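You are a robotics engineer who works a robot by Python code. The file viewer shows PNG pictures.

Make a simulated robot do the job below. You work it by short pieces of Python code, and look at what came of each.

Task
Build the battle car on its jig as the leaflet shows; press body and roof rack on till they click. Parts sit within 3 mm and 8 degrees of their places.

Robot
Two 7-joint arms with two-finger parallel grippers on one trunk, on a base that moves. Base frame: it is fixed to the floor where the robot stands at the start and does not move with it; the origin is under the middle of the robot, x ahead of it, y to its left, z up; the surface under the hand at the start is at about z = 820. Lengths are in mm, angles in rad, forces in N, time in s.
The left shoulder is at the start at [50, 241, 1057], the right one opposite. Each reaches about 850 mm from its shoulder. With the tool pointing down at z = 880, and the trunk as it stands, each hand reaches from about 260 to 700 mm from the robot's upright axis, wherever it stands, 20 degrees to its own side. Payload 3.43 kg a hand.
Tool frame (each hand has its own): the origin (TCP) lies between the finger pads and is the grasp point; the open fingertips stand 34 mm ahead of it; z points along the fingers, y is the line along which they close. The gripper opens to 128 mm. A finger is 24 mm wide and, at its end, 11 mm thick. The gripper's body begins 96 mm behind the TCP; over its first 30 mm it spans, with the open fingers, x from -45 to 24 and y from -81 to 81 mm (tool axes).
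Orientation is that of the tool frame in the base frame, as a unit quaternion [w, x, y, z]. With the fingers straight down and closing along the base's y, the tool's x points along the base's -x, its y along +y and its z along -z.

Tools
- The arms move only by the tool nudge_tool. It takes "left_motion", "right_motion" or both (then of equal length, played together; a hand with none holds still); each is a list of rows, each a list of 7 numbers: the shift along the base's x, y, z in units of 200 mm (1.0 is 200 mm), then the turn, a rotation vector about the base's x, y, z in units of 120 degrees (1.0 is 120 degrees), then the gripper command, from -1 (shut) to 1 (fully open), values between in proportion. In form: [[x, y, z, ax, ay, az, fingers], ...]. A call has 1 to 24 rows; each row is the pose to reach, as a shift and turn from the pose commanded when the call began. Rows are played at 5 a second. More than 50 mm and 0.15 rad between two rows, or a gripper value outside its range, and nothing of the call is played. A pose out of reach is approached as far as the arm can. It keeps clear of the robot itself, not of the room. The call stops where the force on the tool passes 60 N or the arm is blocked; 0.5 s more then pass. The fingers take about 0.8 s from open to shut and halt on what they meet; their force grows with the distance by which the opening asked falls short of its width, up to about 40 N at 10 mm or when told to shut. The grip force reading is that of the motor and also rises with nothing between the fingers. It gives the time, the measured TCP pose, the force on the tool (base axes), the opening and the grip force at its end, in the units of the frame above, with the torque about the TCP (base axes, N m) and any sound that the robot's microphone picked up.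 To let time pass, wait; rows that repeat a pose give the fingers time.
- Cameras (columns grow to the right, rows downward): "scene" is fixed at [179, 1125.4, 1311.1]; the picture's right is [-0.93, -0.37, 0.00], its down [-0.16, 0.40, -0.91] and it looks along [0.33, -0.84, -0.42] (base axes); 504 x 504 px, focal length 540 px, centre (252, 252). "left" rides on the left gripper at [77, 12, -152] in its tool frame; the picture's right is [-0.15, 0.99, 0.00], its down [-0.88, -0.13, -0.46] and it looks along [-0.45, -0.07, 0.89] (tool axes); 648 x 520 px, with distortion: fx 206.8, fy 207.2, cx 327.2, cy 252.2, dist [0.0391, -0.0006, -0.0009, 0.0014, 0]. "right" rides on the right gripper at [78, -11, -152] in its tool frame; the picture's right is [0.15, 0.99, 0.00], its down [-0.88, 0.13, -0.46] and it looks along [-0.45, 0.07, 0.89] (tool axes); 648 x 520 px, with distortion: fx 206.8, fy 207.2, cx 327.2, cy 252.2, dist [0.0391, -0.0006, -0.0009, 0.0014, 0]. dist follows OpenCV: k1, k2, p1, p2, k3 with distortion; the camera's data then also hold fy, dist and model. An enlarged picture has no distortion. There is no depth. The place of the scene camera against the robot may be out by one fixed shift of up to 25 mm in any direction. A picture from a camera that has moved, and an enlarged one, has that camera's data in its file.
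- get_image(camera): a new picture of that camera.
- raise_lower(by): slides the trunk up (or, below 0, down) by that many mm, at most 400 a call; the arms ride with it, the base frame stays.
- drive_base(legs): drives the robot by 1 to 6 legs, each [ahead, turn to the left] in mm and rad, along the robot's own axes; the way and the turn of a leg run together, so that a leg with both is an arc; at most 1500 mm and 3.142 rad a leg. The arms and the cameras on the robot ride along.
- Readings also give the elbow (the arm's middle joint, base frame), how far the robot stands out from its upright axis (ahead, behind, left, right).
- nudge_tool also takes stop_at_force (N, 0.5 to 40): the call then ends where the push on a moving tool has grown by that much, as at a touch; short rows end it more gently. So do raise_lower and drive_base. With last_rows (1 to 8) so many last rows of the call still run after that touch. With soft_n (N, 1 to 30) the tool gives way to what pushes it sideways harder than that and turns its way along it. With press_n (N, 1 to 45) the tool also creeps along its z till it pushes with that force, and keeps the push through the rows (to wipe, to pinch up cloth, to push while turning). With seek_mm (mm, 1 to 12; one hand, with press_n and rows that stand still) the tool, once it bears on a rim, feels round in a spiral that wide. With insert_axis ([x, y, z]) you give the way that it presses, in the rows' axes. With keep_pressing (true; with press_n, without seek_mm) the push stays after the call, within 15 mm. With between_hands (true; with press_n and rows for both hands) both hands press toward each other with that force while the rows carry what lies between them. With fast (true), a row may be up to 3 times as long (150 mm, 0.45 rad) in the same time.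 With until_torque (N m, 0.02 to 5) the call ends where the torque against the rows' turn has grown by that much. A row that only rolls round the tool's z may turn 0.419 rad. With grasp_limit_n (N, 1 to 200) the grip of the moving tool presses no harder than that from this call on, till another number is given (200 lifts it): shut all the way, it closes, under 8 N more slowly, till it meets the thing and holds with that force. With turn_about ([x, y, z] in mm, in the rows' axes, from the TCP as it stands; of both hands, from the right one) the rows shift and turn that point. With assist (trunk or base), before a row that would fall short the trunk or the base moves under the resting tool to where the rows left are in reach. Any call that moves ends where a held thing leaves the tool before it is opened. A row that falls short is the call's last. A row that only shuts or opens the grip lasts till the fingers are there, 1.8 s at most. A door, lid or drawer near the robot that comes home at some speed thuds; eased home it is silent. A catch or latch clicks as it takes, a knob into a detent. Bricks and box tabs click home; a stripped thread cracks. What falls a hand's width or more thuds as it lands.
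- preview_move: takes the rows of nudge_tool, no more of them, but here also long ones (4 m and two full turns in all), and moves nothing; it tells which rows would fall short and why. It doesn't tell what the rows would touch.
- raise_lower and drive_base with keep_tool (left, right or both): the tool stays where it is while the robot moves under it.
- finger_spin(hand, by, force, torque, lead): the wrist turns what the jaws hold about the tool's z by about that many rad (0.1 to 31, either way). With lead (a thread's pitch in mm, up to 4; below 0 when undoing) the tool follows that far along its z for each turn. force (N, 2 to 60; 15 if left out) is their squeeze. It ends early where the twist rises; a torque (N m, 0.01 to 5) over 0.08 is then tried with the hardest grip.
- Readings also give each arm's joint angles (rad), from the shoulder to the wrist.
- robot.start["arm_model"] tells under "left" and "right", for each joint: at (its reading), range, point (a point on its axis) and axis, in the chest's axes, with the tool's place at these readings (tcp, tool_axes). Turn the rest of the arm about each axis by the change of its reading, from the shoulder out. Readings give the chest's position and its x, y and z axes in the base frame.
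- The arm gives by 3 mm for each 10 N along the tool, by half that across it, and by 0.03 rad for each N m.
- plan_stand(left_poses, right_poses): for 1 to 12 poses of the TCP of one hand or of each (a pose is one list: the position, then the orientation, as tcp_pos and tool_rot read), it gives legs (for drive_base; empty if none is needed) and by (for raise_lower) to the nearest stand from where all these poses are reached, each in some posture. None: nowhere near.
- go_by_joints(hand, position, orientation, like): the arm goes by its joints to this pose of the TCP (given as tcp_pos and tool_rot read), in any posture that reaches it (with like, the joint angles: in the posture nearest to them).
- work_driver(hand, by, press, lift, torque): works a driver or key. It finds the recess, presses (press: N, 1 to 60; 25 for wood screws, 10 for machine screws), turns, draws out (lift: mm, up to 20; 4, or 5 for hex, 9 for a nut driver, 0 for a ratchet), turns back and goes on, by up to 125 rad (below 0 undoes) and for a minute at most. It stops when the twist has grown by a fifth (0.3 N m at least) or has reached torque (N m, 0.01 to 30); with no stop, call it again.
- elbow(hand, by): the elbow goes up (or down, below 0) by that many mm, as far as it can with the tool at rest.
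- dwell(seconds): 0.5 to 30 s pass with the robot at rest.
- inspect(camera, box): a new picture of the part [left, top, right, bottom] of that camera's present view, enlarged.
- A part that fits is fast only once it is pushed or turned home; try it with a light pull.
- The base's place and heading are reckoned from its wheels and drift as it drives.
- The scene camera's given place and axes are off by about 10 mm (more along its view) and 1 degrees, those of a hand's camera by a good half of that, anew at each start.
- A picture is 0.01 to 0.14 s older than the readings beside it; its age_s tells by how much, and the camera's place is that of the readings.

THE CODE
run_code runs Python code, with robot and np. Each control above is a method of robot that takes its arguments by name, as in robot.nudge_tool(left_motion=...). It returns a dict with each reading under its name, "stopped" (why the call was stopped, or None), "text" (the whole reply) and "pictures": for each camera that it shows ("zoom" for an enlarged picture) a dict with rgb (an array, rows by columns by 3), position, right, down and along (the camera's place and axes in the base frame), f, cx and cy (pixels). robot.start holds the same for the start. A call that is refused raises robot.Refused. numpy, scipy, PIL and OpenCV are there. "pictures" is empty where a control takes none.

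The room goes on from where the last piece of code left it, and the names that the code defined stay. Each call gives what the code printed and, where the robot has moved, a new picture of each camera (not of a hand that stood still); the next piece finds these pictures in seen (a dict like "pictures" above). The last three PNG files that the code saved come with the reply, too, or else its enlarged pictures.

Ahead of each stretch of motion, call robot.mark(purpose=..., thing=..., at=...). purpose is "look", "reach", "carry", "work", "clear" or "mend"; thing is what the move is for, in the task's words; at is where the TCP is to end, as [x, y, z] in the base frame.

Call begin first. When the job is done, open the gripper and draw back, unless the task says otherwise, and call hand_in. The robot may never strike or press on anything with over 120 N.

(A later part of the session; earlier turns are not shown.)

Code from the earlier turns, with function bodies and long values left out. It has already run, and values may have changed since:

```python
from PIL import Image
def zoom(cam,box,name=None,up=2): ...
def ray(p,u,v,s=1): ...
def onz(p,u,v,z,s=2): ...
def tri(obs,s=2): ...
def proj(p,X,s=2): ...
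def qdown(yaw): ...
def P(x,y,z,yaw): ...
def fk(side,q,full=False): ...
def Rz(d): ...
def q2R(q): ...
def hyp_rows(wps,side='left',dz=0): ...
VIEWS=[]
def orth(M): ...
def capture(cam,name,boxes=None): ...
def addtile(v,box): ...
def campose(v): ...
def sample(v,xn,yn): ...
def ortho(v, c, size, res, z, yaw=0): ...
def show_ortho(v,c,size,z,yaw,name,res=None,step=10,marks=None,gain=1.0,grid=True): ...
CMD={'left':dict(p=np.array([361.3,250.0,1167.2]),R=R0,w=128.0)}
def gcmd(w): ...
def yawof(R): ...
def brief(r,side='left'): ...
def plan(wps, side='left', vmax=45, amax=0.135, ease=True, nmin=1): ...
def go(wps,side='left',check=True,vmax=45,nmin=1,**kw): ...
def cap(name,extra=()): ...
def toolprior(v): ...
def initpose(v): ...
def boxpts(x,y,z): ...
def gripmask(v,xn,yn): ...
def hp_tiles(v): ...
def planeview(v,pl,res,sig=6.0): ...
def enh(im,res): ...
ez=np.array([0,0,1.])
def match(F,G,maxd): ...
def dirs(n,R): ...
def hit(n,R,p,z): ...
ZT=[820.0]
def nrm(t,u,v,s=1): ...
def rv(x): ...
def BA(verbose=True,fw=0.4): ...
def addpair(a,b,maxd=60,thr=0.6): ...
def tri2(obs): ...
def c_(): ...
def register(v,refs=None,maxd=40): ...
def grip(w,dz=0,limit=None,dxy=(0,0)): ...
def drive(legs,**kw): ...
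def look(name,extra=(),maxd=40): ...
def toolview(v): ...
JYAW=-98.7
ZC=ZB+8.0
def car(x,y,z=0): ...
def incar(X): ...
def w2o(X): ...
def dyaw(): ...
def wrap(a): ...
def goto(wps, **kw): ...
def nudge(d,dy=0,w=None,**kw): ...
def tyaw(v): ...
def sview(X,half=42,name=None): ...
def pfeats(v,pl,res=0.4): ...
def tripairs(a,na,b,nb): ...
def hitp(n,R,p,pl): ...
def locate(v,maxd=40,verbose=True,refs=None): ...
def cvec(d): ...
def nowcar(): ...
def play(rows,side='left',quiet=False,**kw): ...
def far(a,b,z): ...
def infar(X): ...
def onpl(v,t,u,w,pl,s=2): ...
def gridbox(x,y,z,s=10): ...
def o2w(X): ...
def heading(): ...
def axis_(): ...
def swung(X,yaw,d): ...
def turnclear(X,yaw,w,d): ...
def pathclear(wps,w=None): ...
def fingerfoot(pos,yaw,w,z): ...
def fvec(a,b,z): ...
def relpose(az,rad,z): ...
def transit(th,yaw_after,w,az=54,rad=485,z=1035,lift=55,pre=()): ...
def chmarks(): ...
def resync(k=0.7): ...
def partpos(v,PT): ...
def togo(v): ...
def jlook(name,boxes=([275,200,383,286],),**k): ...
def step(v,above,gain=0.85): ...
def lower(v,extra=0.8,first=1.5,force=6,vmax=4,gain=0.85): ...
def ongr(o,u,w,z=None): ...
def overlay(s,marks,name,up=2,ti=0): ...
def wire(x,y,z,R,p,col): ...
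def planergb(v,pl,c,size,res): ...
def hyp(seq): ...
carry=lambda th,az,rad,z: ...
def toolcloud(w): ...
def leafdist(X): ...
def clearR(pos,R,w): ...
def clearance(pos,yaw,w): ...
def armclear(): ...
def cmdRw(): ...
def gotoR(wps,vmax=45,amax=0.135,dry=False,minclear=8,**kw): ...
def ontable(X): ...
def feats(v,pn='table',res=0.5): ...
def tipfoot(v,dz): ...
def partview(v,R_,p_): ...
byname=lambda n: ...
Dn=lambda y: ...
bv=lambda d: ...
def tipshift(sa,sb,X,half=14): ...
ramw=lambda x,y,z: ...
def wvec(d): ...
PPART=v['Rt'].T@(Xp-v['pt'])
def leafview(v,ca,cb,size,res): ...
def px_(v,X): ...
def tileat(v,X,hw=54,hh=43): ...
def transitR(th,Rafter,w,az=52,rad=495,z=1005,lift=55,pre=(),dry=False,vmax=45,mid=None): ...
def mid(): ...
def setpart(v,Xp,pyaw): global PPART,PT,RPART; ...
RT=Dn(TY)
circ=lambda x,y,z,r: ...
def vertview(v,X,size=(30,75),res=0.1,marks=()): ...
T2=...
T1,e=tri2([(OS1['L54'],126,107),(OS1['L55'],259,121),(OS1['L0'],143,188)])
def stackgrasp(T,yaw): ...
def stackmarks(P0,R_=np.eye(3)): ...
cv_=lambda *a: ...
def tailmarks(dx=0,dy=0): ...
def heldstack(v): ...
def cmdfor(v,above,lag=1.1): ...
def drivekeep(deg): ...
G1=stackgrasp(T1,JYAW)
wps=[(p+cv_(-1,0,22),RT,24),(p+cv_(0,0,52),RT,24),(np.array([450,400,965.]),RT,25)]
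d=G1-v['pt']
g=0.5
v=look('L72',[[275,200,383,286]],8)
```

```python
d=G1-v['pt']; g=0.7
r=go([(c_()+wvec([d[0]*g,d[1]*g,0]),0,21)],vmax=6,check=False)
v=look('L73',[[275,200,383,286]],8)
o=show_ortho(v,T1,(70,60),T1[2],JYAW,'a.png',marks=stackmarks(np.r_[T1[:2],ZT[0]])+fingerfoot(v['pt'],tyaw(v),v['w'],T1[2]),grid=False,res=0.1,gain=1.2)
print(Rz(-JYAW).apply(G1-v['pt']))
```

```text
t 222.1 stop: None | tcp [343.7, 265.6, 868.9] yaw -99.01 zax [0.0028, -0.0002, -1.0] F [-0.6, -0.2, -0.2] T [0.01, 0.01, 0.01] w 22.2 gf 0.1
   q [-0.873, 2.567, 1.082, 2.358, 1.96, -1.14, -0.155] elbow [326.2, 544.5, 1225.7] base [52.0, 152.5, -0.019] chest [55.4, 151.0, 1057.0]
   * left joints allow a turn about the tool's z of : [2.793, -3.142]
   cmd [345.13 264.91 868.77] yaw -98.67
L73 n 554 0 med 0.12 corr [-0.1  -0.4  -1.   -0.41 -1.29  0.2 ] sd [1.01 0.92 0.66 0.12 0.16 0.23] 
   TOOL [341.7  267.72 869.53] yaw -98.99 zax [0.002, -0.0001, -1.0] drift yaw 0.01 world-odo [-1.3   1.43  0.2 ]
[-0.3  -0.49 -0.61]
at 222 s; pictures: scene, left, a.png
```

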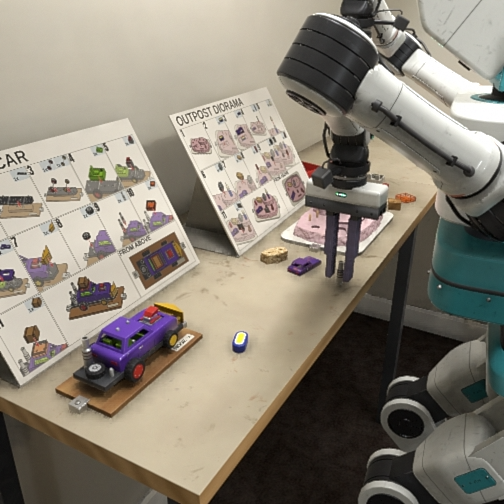

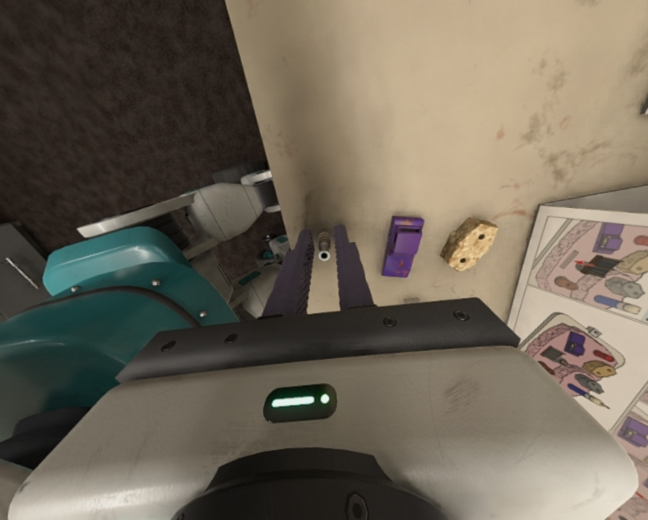

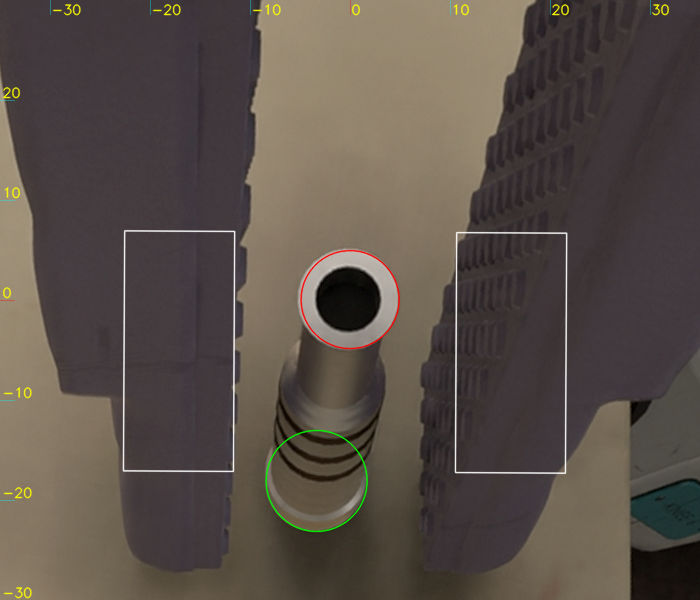

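```python
r=grip(0)
v=look('L74',[[275,200,383,286]],8)
o=show_ortho(v,T1+Rz(JYAW).apply([-10,0,0]),(50,50),T2[2],JYAW,'a.png',marks=stackmarks(np.r_[T1[:2],ZT[0]])+fingerfoot(v['pt'],tyaw(v),v['w'],T2[2]),grid=False,res=0.06,gain=1.4)
print(Rz(-JYAW).apply(G1-v['pt']))
```

```text
t 223.4 stop: None | tcp [343.7, 265.7, 868.9] yaw -99.01 zax [0.0028, -0.0002, -1.0] F [-0.5, -0.3, -0.3] T [-0.03, 0.03, 0.01] w 10.2 gf 17.2
   q [-0.873, 2.567, 1.082, 2.358, 1.96, -1.14, -0.154] elbow [326.4, 539.4, 1225.0] base [52.0, 152.5, -0.019] chest [55.4, 151.0, 1057.0]
   * left_mean force : [0.01, -0.18, -0.04]
   * right_mean force : [0.06, -0.07, 0.07]
   * left joints allow a turn about the tool's z of : [2.793, -3.142]
   cmd [345.13 264.91 868.77] yaw -98.67
L74 n 552 0 med 0.13 corr [ 0.61 -0.36 -0.1  -0.43  0.33  0.28] sd [1.07 0.93 0.9  0.14 0.21 0.26] 
   TOOL [341.29 268.15 869.61] yaw -98.98 zax [0.0021, 0.0006, -1.0] drift yaw -0.00 world-odo [-1.73  1.76  0.28]
[ 0.06 -0.02 -0.69]
at 223 s; pictures: scene, left, a.png
```

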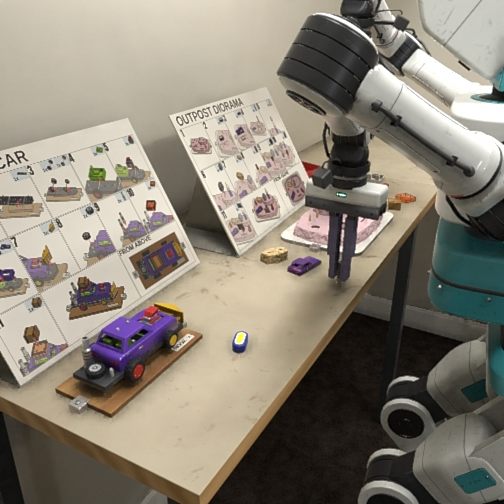

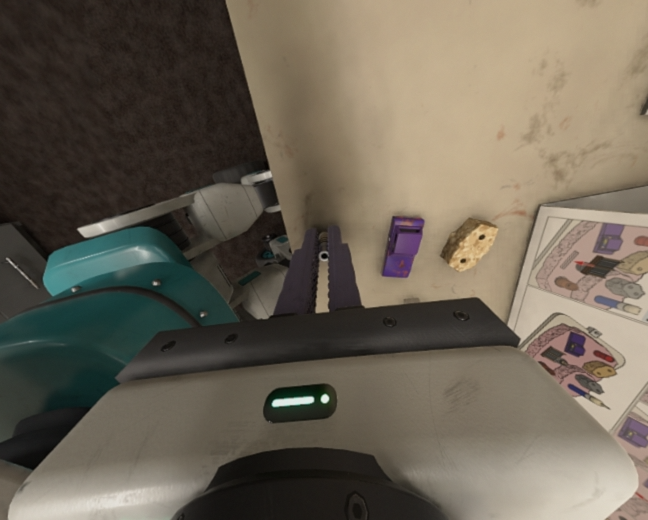

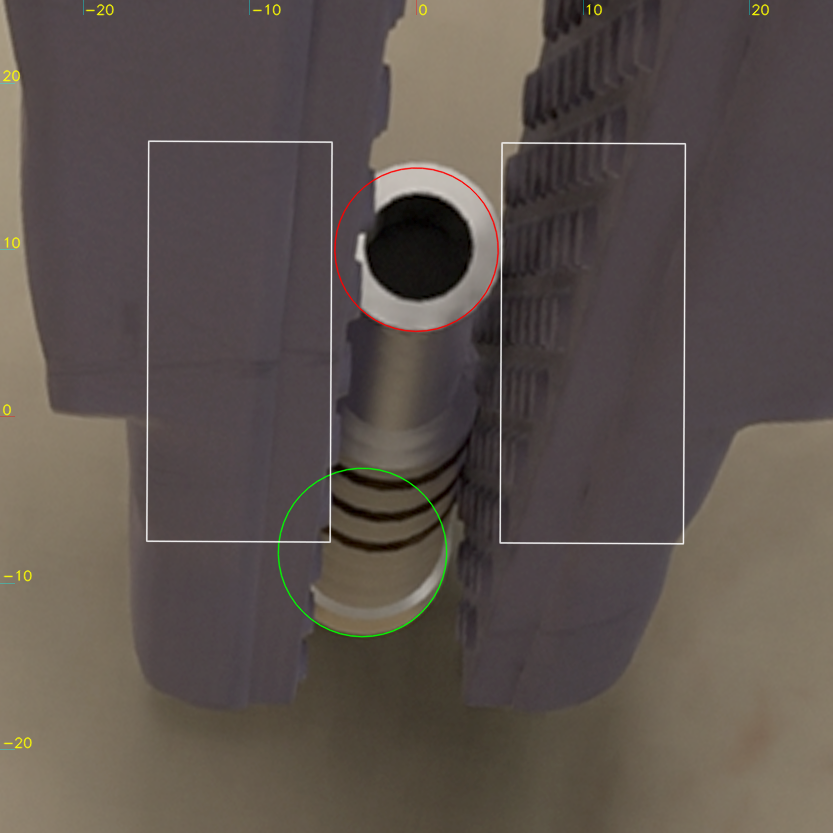

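```python
Xp=o['W'](419,247); Xp[2]=ZT[0]; setpart(v,Xp,tyaw(v))
TG=np.array([-65.65,-20.45,0]); XT=car(*TG)-RT.apply(PPART)
robot.mark(purpose='carry',thing='second exhaust stack',at=[float(a) for a in w2o(XT)])
HELD=[boxpts((-14,2),(-8,8),(4,52))]
p=o2w(c_())
r=gotoR([(p+cv_(-2,2,30),RT,0),(p+cv_(-80,45,82),RT,0),(XT+cv_(10,-6,62),RT,0),(XT+cv_(-2,-1,45),RT,0),(XT+cv_(-2,0,25),RT,0)])
v=jlook('L75',[[275,200,383,286]])
o=show_ortho(v,car(-62,-5,0),(85,70),ZC,JYAW,'a.png',marks=tailmarks(0.45,-0.45)+heldstack(v),grid=False,res=0.07,gain=1.6)
s=sview(car(-66,-20,15),20,'b.png')
```

```text
PT [  5.75  -0.28 -50.29] part yaw in hand 0.00
13 rows, clear (leaflet, wall) [115.52 245.09] every row is in reach
t 226.5 stop: None | tcp [549.8, 674.7, 921.4] yaw -99.01 zax [-0.0015, -0.0013, -1.0] F [0.1, -0.7, 0.7] T [0.02, -0.01, 0.0] w 10.2 gf 17.3
   q [-0.902, 2.072, 0.846, 1.152, 1.895, -1.588, -1.737] elbow [250.6, 652.4, 1144.3] base [52.0, 152.5, -0.019] chest [55.3, 151.0, 1056.9]
   * left joints allow a turn about the tool's z of : [1.222, -5.061]
   cmd [550.01 672.78 924.29] yaw -98.70
L75 n 0 160 med 0.10 corr [-0.56 -0.63  1.11  0.44 -1.52  1.11] sd [1.12 1.16 1.59 0.18 0.27 0.22] 
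   TOOL [547.72 675.32 923.11] yaw -99.01 zax [0.0003, -0.0016, -1.0] drift yaw 0.06 world-odo [-1.28  0.23  1.11]
PART [-68.27 -21.13  23.83] to go [  2.62   0.68 -23.83] dyaw 0.31
at 226 s; pictures: scene, left, a.png, b.png
```

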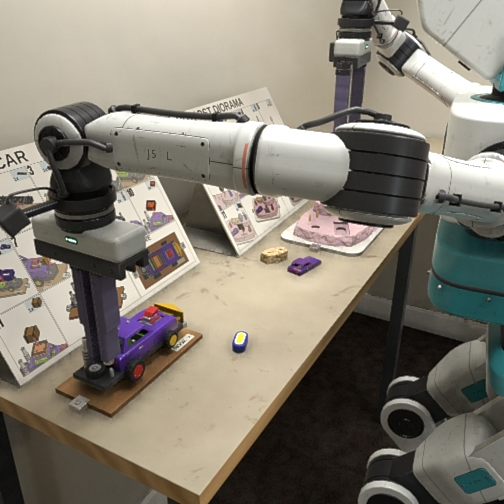

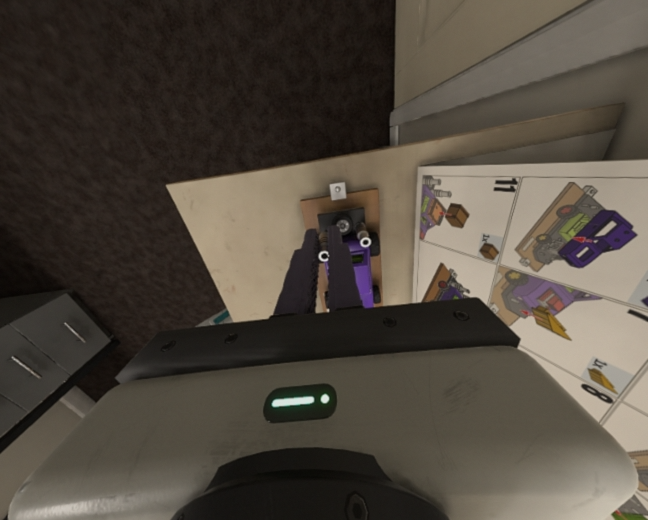

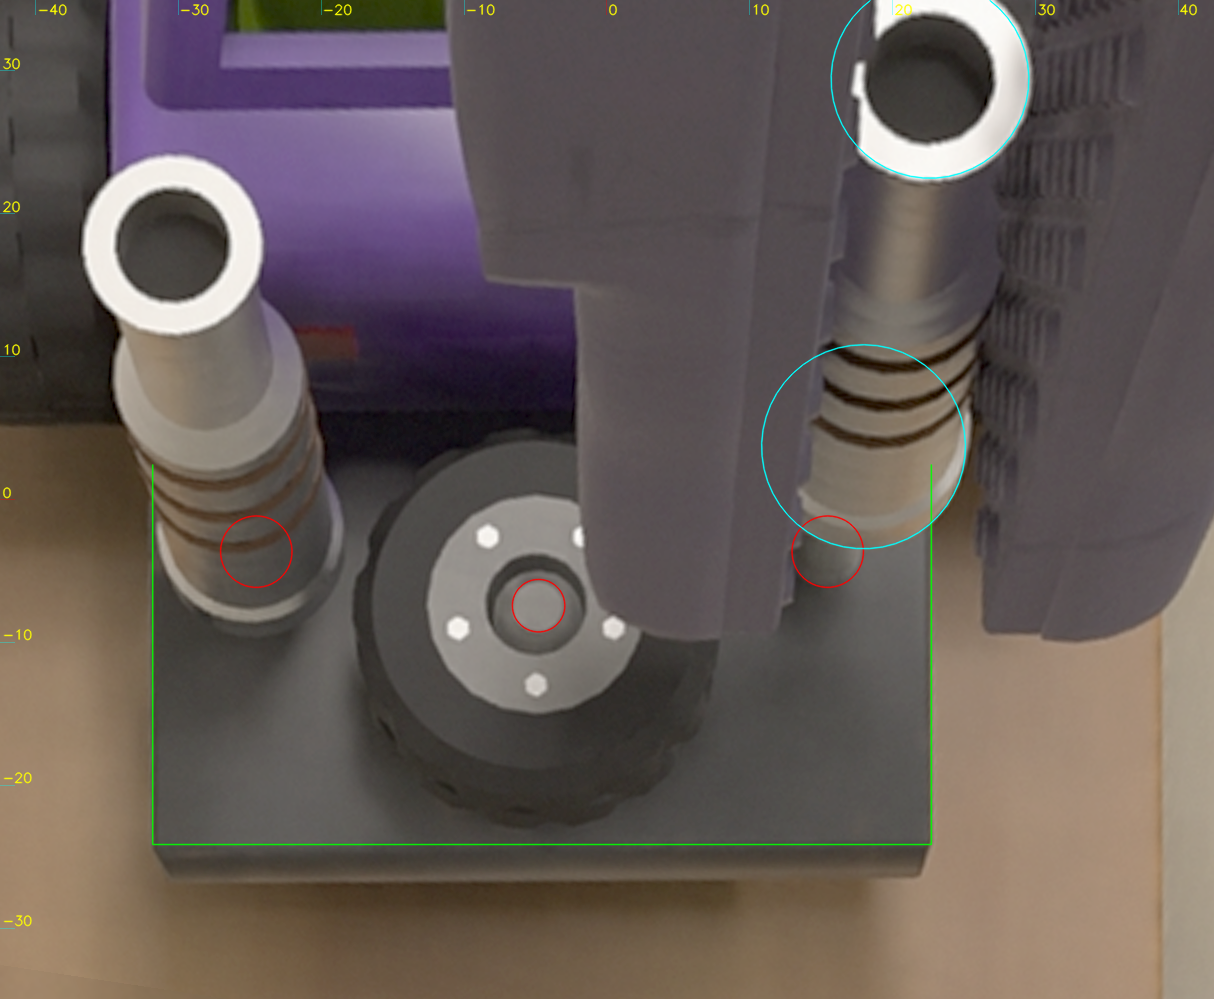

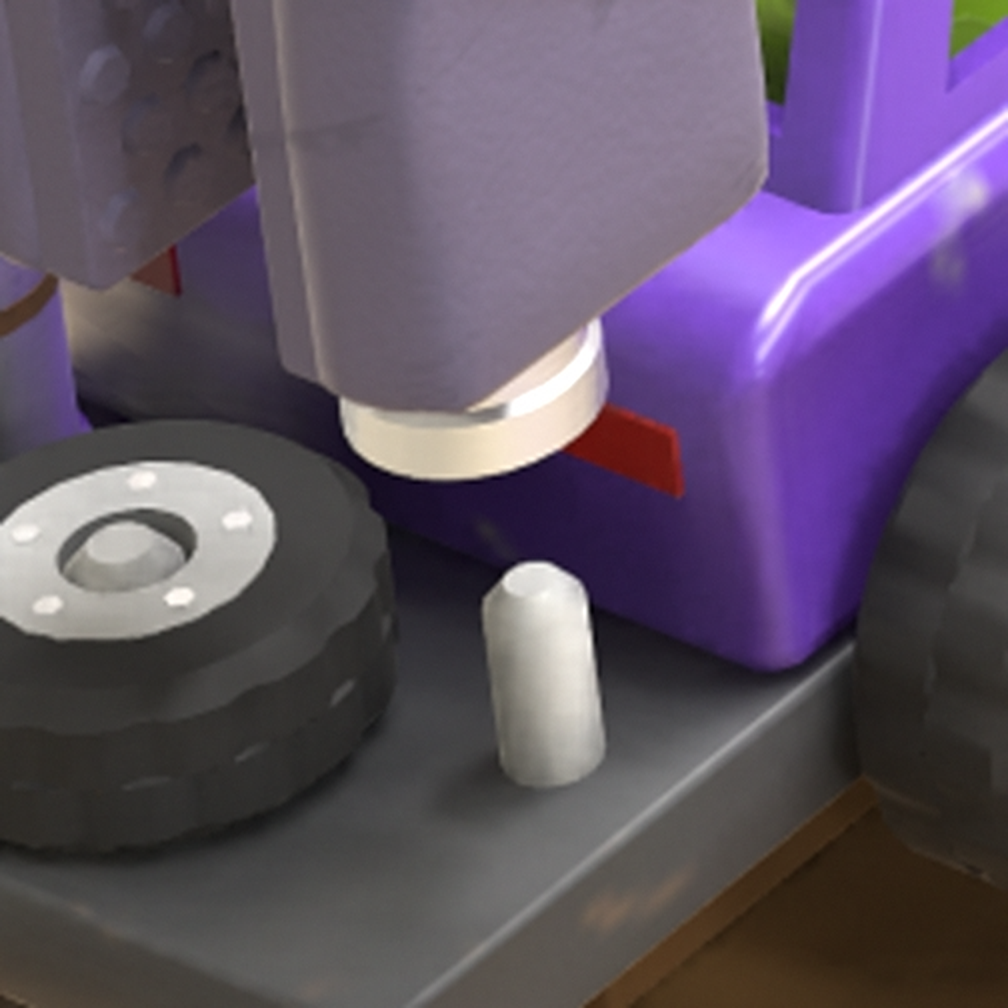

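```python
SS=np.array([-0.5,0.9,-0.9])
r=go([(cmdfor(v,13.5),0,0)],vmax=5,check=False)
v=jlook('L76',[[275,200,383,286]])
o=show_ortho(v,car(-66,-5,0),(85,50),ZC,JYAW,'a.png',marks=tailmarks(0.45,-0.45)+heldstack(v),grid=False,res=0.08,gain=1.6)
s=sview(car(-66,-20,15),20,'b.png')
```

```text
PART [-68.27 -21.13  23.83] to go [  2.62   0.68 -23.83] dyaw 0.31
t 227.4 stop: None | tcp [549.6, 671.9, 912.2] yaw -98.92 zax [0.0, 0.0, -1.0] F [-0.1, 0.4, 0.3] T [-0.01, 0.02, -0.01] w 10.2 gf 17.4
   q [-0.915, 2.061, 0.841, 1.176, 1.89, -1.564, -1.723] elbow [252.7, 657.1, 1143.7] base [52.0, 152.5, -0.019] chest [55.4, 151.1, 1056.9]
   * left joints allow a turn about the tool's z of : [1.222, -5.061]
   cmd [550.6  670.84 911.97] yaw -98.70
L76 n 0 174 med 0.09 corr [ 0.34 -1.06 -1.75 -0.59  0.72  0.81] sd [1.15 1.17 1.68 0.17 0.28 0.23] 
   TOOL [547.43 673.97 912.88] yaw -98.98 zax [0.0009, -0.0, -1.0] drift yaw -0.04 world-odo [-1.87  0.96  0.81]
PART [-66.97 -21.19  13.59] to go [  1.32   0.74 -13.59] dyaw 0.28
at 227 s; pictures: scene, left, a.png, b.png
```

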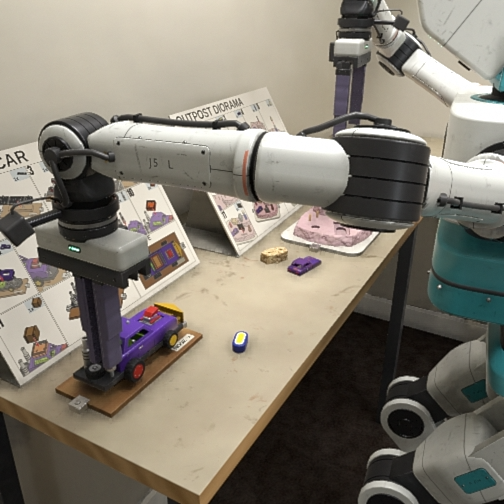

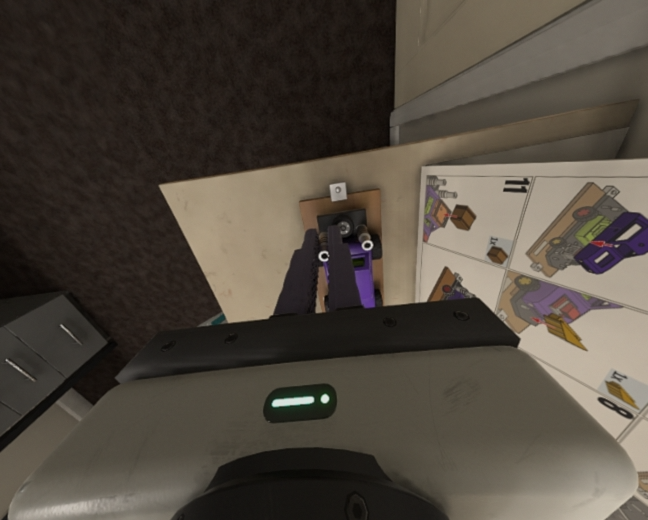

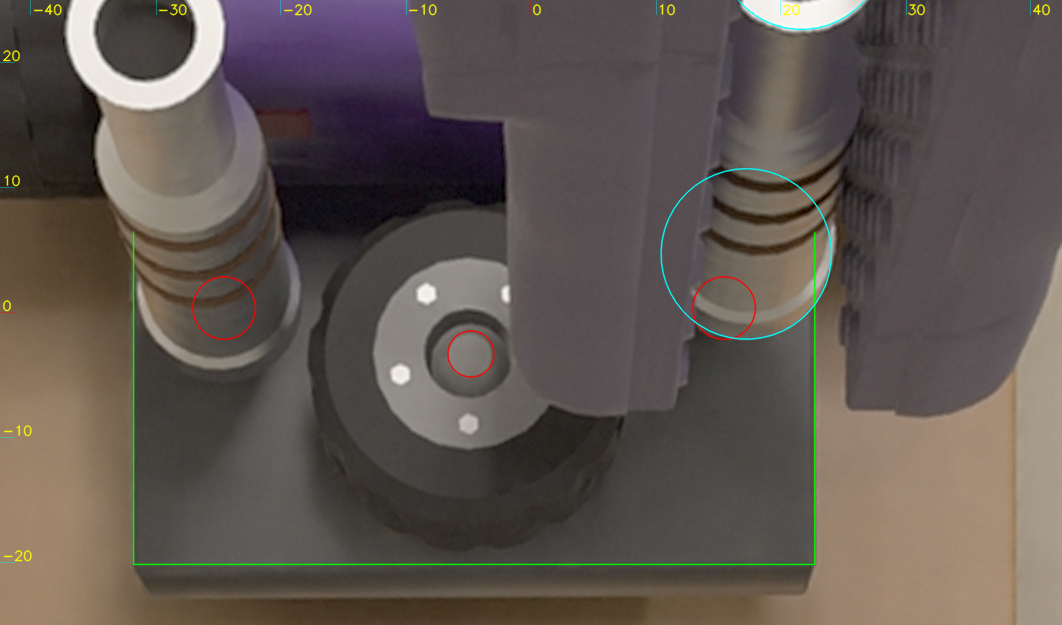

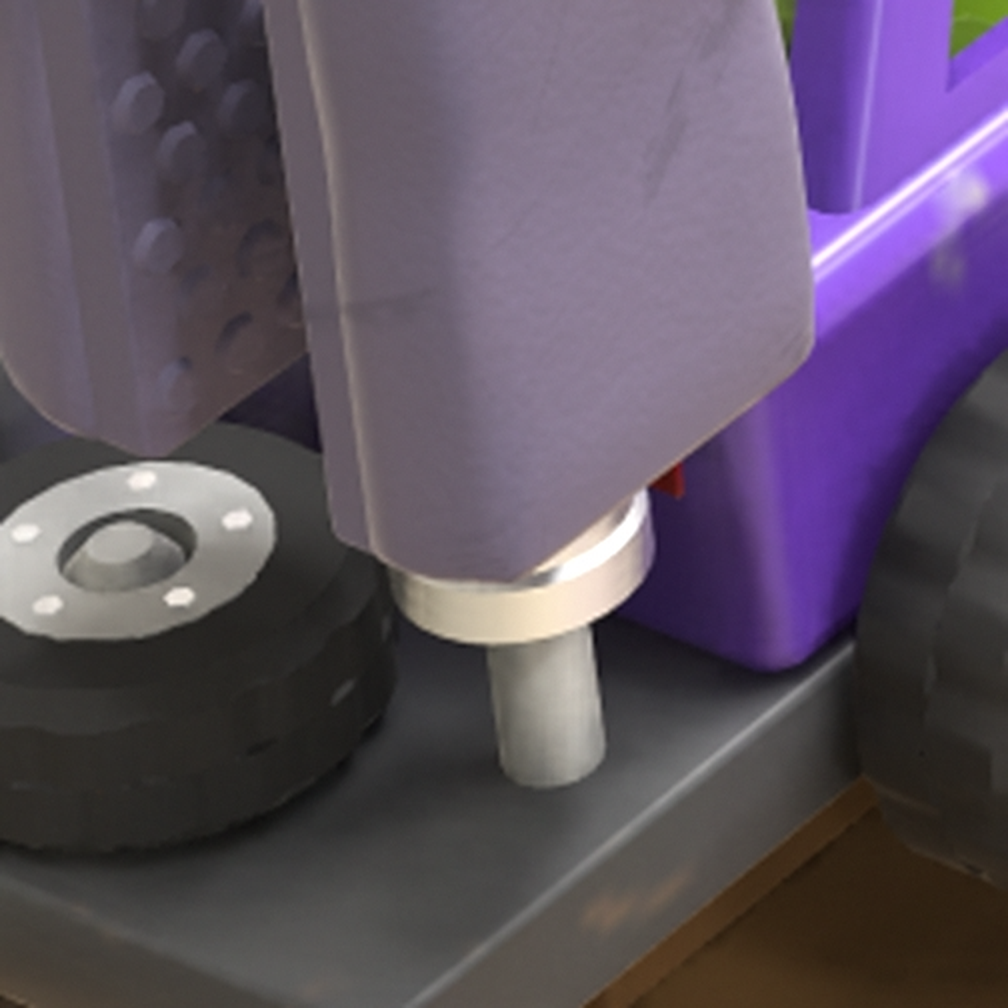

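```python
d=togo(v); g=0.95; dd=lambda z:list(cvec([d[0]*g,d[1]*g,z])/200)+[0,0,0,-1]
r=play([dd(-0.6),dd(-2),dd(-5),dd(-9),dd(-12.5),dd(d[2]-0.7)],stop_at_force=4)
v=jlook('L77',[[275,200,383,286]])
o=show_ortho(v,car(-60,-5,0),(85,64),ZC,JYAW,'a.png',marks=tailmarks(0.45,-0.45)+heldstack(v),grid=False,res=0.08,gain=1.6)
s=sview(car(-66,-20,15),20,'b.png')
```

```text
PART [-66.97 -21.19  13.59] to go [  1.32   0.74 -13.59] dyaw 0.28
t 229.5 stop: stopped in row 6 (left hand): the force on the tool changed by as much as was asked; the commanded pose now lies on the row's line, as far along as the tool got | tcp [549.5, 672.2, 898.8] yaw -98.92 zax [0.0015, 0.0013, -1.0] F [0.2, 0.0, 0.0] T [-0.04, 0.03, 0.02] w 10.2 gf 17.6
   q [-0.895, 2.068, 0.763, 1.197, 1.923, -1.506, -1.719] elbow [249.9, 654.1, 1148.2] base [52.0, 152.5, -0.021] chest [53.6, 151.6, 1057.4]
   * left joints allow a turn about the tool's z of : [1.222, -5.061]
   * stopped in row 6 (left hand) : the force on the tool changed by as much as was asked; the commanded pose now lies on the row's line, as far along as the tool got
   cmd [551.11 669.5  898.8 ] yaw -98.70
L77 n 0 150 med 0.09 corr [-0.12 -0.93  0.11  0.15 -1.46  1.01] sd [1.18 1.17 1.88 0.16 0.29 0.23] 
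   TOOL [546.94 671.83 899.22] yaw -98.97 zax [0.0022, 0.0005, -1.0] drift yaw -0.03 world-odo [-1.72 -0.5   1.01]
PART [-64.83 -21.29  -0.07] to go [-0.82  0.84  0.07] dyaw 0.27
at 229 s; pictures: scene, left, a.png, b.png
```

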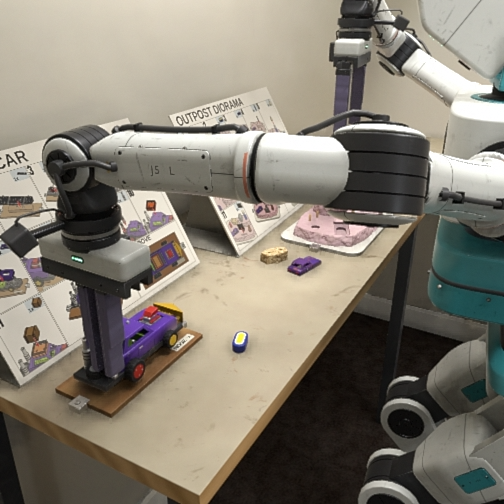

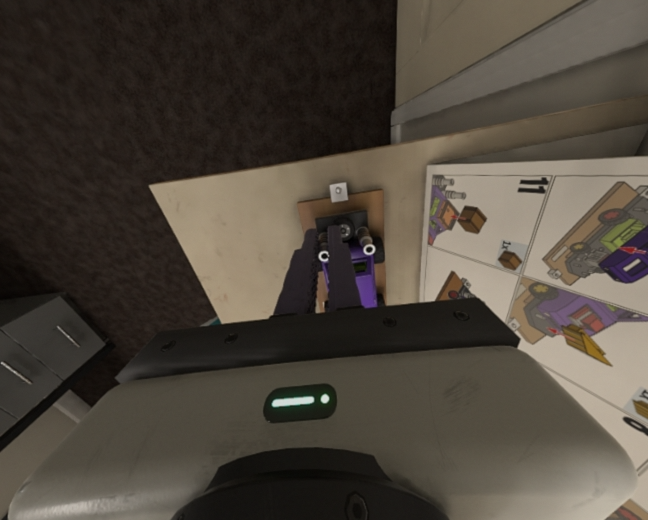

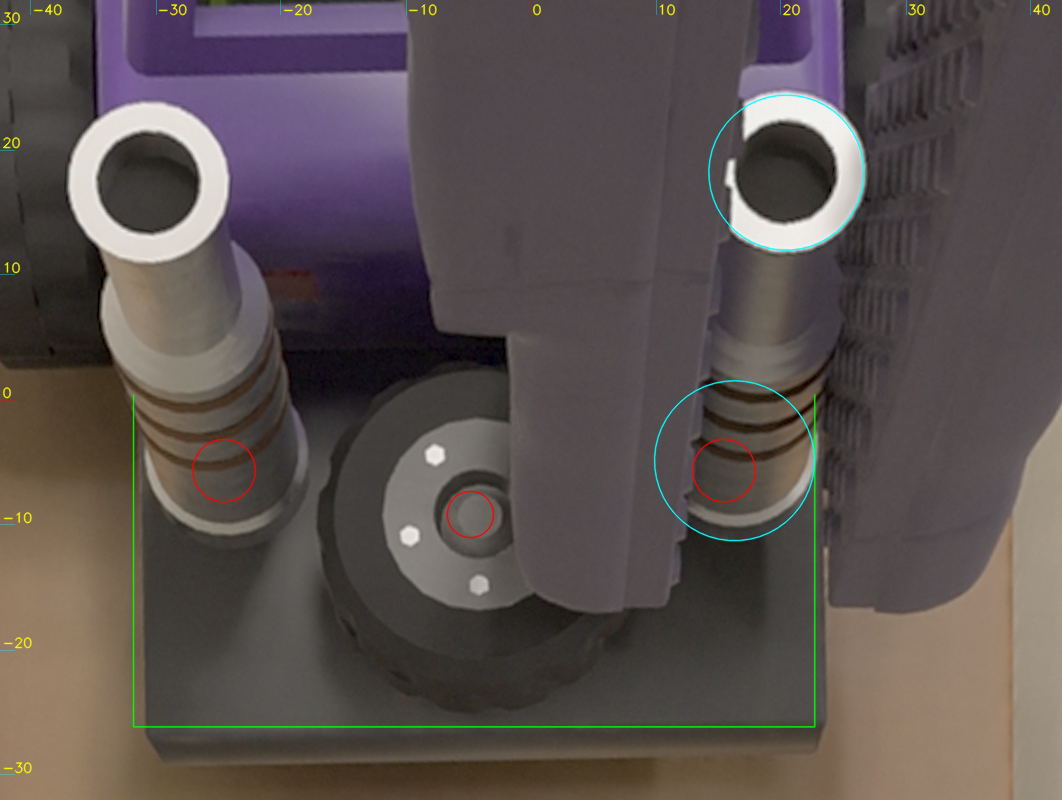

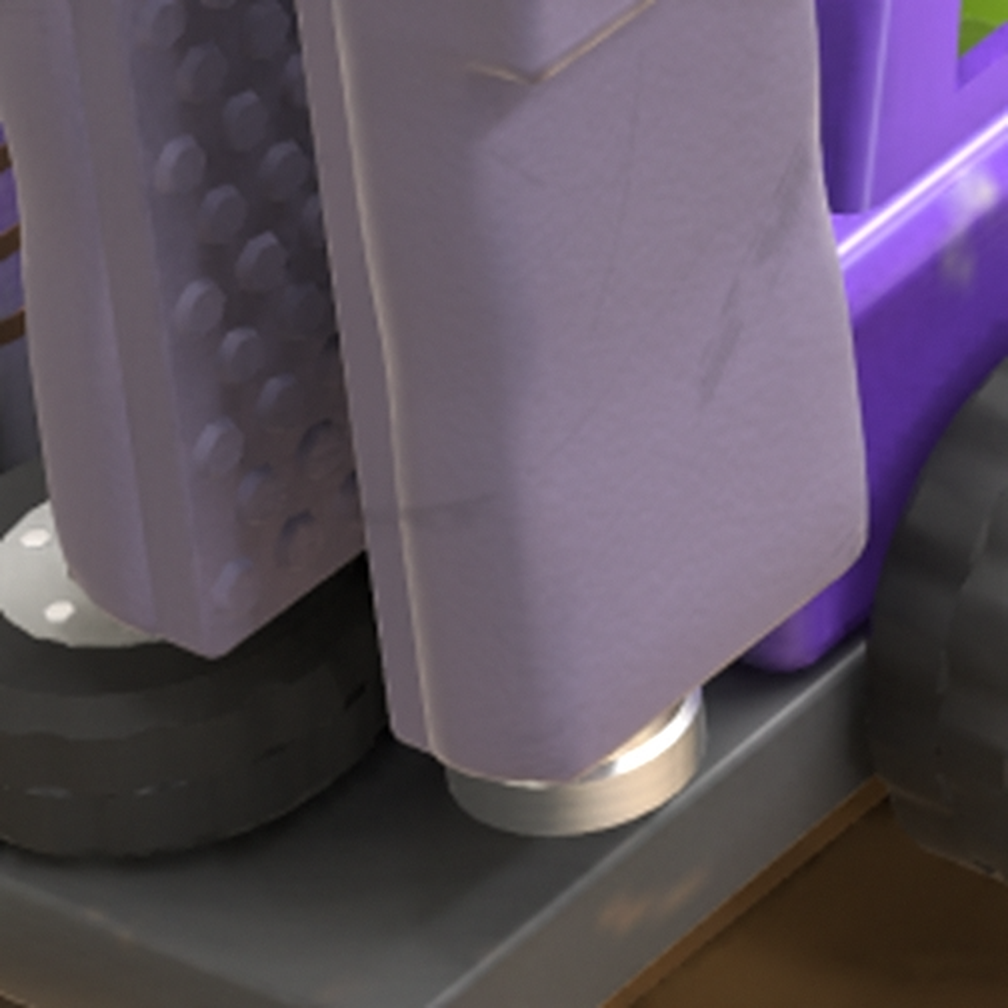

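```python
z=zoom('right',[140,55,248,141],'b.png',up=1.8)
RK=far(-6.5,-124,822.5); CR=far(-80.7,-115.7,839.5)
def bestviews(X,n=8):
    cand=[]
    for vv in VIEWS:
        if vv['cam']=='scene' or not vv.get('reg',True): continue
        try: R,p=campose(vv)
        except Exception: continue
        C=(X-p)@R; b=0
        if C[2]<20: continue
        for t in vv['tiles']:
            u,w=t['f']*C[0]/C[2]+t['cx'],t['f']*C[1]/C[2]+t['cy']; H,W=t['rgb'].shape[:2]
            if 0<u<W and 0<w<H and gripmask(vv,np.array([[C[0]/C[2]]],np.float32),np.array([[C[1]/C[2]]],np.float32)).all(): b=max(b,t['f']/C[2])
        if b: cand.append((round(float(b),2),vv['name'],round(float(np.degrees(np.arccos((p-X)[2]/np.linalg.norm(p-X)))))))
    return sorted(cand,reverse=True)[:n]
c=bestviews(RK); print(c)
ORK={n:show_ortho(byname(n),RK,(60,60),822.5,-130,None,grid=False,res=0.15,gain=1.2) for _,n,_ in c[:6]}
ims=[o['im'] for o in ORK.values()]
Image.fromarray(np.vstack([np.hstack(ims[:3]),np.hstack(ims[3:])])).save('a.png')
```

```text
[(3.31, 'L24', 18), (3.21, 'R2', 22), (3.05, 'L9', 21), (3.02, 'L19', 48), (2.83, 'L48', 50), (2.82, 'L47', 50), (2.81, 'L18', 46), (2.54, 'L46', 46)]
at 229 s; pictures: b.png, a.png
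```

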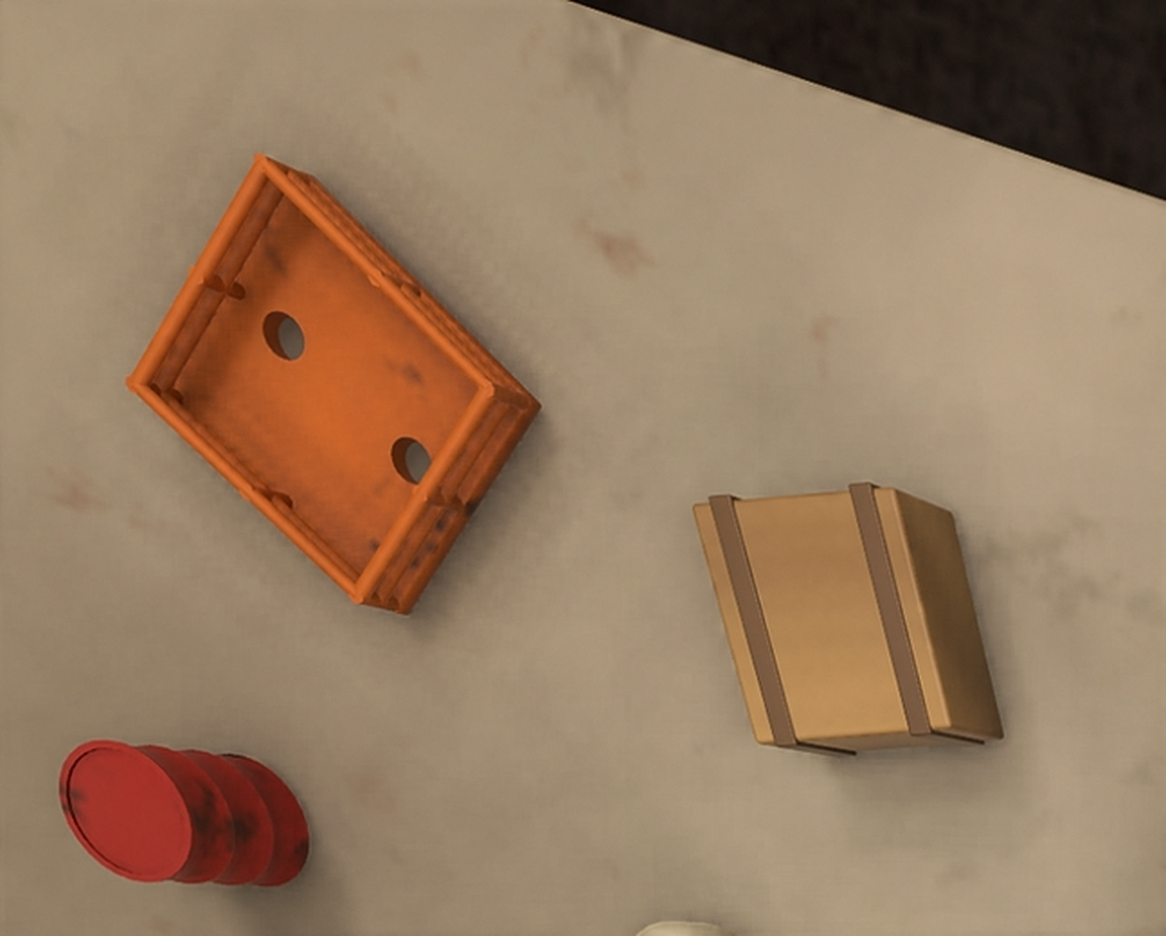

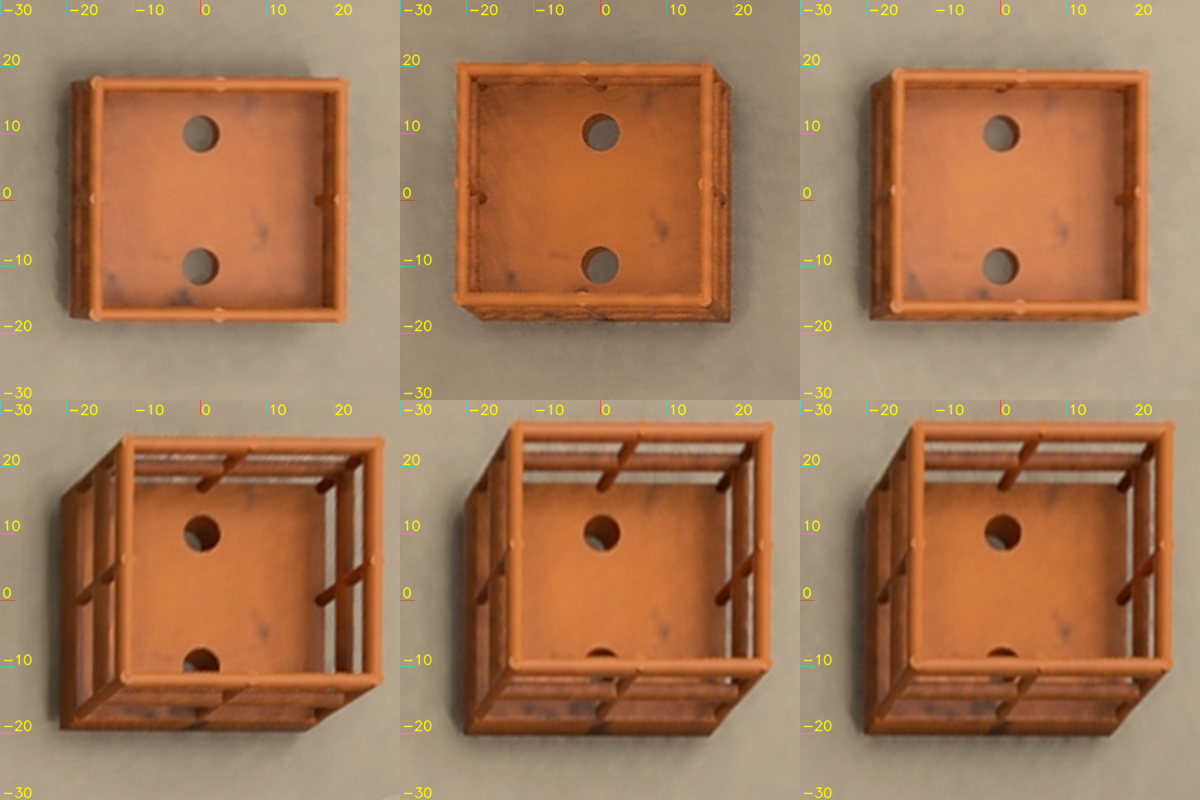

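```python
KY=-130.4; GK=np.r_[RK[:2],ZT[0]+35.6+2.6]
for hh in (-80,-85,-90,-95): print(hh,hyp([(hh,GK+[50,0,140],Dn(KY)),(hh,GK+50*ez,Dn(KY)),(hh,GK,Dn(KY))])[:200])
_=transitR(-92,Dn(KY),50,az=40,rad=475,z=1000,lift=55,dry=True)
```

```text
-80 every row is in reach
-85 every row is in reach
-90 every row is in reach
-95 every row is in reach
turn clear 43.42970411124603 carry [-708.17  -89.68 1000.  ] [ 169.12 -110.61  151.  ] after [ -32.78  -61.85 1000.  ] [844.64 -86.31 151.  ]
10 rows, clear (leaflet, wall) [112.2  243.14] every row is in reach
at 229 s; pictures: scene
```

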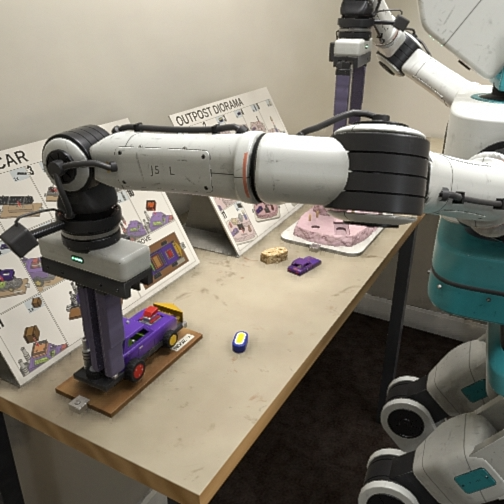

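```python
robot.mark(purpose='clear',thing='second exhaust stack',at=[float(a) for a in c_()+[0,0,55]])
r=grip(22); HELD=[]
def mid():
    v=look('L78',[],12); tileat(v,car(-40,0,30)); tileat(v,car(50,0,20)); sview(car(-45,0,20),36,'b.png')
    robot.mark(purpose='reach',thing='roof rack',at=[float(a) for a in w2o(GK)])
p=o2w(c_())
r=transitR(-92,Dn(KY),50,az=40,rad=475,z=1000,lift=0,pre=[(p+cv_(-1.5,0,22),RT,23),(p+cv_(0,0,55),RT,23)],mid=mid)
v=look('L79',[],40); resync(); tileat(v,RK); tileat(v,CR)
rackw=lambda x,y,z:np.r_[RK[:2],ZT[0]]+Rz(KY).apply([x,y,z])
o=show_ortho(v,RK,(110,90),822.5,KY,'a.png',marks=[(rackw(s*10,0,3.2),(0,0,255)) for s in (1,-1)]+fingerfoot(GK,KY,50,822.5),grid=False,res=0.12,gain=1.2)
```

```text
t 230.0 stop: None | tcp [550.0, 670.7, 897.5] yaw -98.92 zax [0.0, 0.0, -1.0] F [-0.4, 0.0, 0.2] T [-0.02, 0.0, -0.02] w 22.5 gf 0.1
   q [-0.897, 2.068, 0.763, 1.199, 1.923, -1.504, -1.719] elbow [249.9, 654.1, 1148.2] base [52.0, 152.5, -0.021] chest [53.8, 151.7, 1057.4]
   * left_mean force : [0.1, 0.09, 0.69]
   * right_mean force : [-0.13, 0.16, 0.1]
   * left joints allow a turn about the tool's z of : [1.222, -5.061]
   cmd [551.11 669.5  898.8 ] yaw -98.70
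turn clear 43.267534237833445 carry [-708.3  -89.5 1000. ] [ 168.99 -110.43  151.  ] after [ -32.91  -61.66 1000.  ] [844.51 -86.13 151.  ]
10 rows, clear (leaflet, wall) [106.63 243.13] every row is in reach
t 232.5 stop: None | tcp [421.8, 451.3, 999.0] yaw -39.99 zax [0.0031, -0.0032, -1.0] F [0.0, 0.4, 0.8] T [0.0, 0.0, -0.02] w 48.3 gf 0.0
   q [-0.41, 2.112, 0.778, 2.0, 2.142, -1.614, 0.079] elbow [198.1, 649.4, 1209.3] base [52.0, 152.5, -0.019] chest [53.6, 151.7, 1057.7]
   * left joints allow a turn about the tool's z of : [3.142, -3.142]
   cmd [ 424.24  449.02 1000.  ] yaw -39.65
L78 n 381 286 med 0.14 corr [ 2.79 -0.64  0.83  0.15  2.1  -0.74] sd [0.39 0.51 0.16 0.1  0.08 0.09] 
   TOOL [419.71 452.3  998.42] yaw -39.99 zax [0.0037, 0.0002, -1.0] drift yaw 0.02 world-odo [-1.68  1.66 -0.74]
t 236.6 stop: None | tcp [373.2, -197.0, 998.2] yaw -126.87 zax [-0.0036, -0.0018, -1.0] F [0.4, -0.3, -0.1] T [0.02, 0.02, 0.01] w 48.3 gf 0.1
   q [-0.41, 2.11, 0.777, 2.0, 2.143, -1.614, 0.077] elbow [560.2, 36.3, 1209.3] base [53.7, 148.4, -1.532] chest [53.8, 151.7, 1057.7]
   cmd by odometry [ 372.43 -200.79 1000.  ] -126.27381407589152 heading -87.8738140758915
L79 n 229 0 med 0.25 corr [  0.43  -0.11 -30.57 -11.46  -6.11   0.17] sd [0.46 0.83 0.19 0.17 0.12 0.09] 
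   TOOL [ 360.15 -201.51  998.18] yaw -128.50 zax [-0.0038, -0.0016, -1.0] drift yaw -1.73 world-odo [-12.95  -4.46   0.17]
at 237 s; pictures: scene, right, left, b.png, a.png
```

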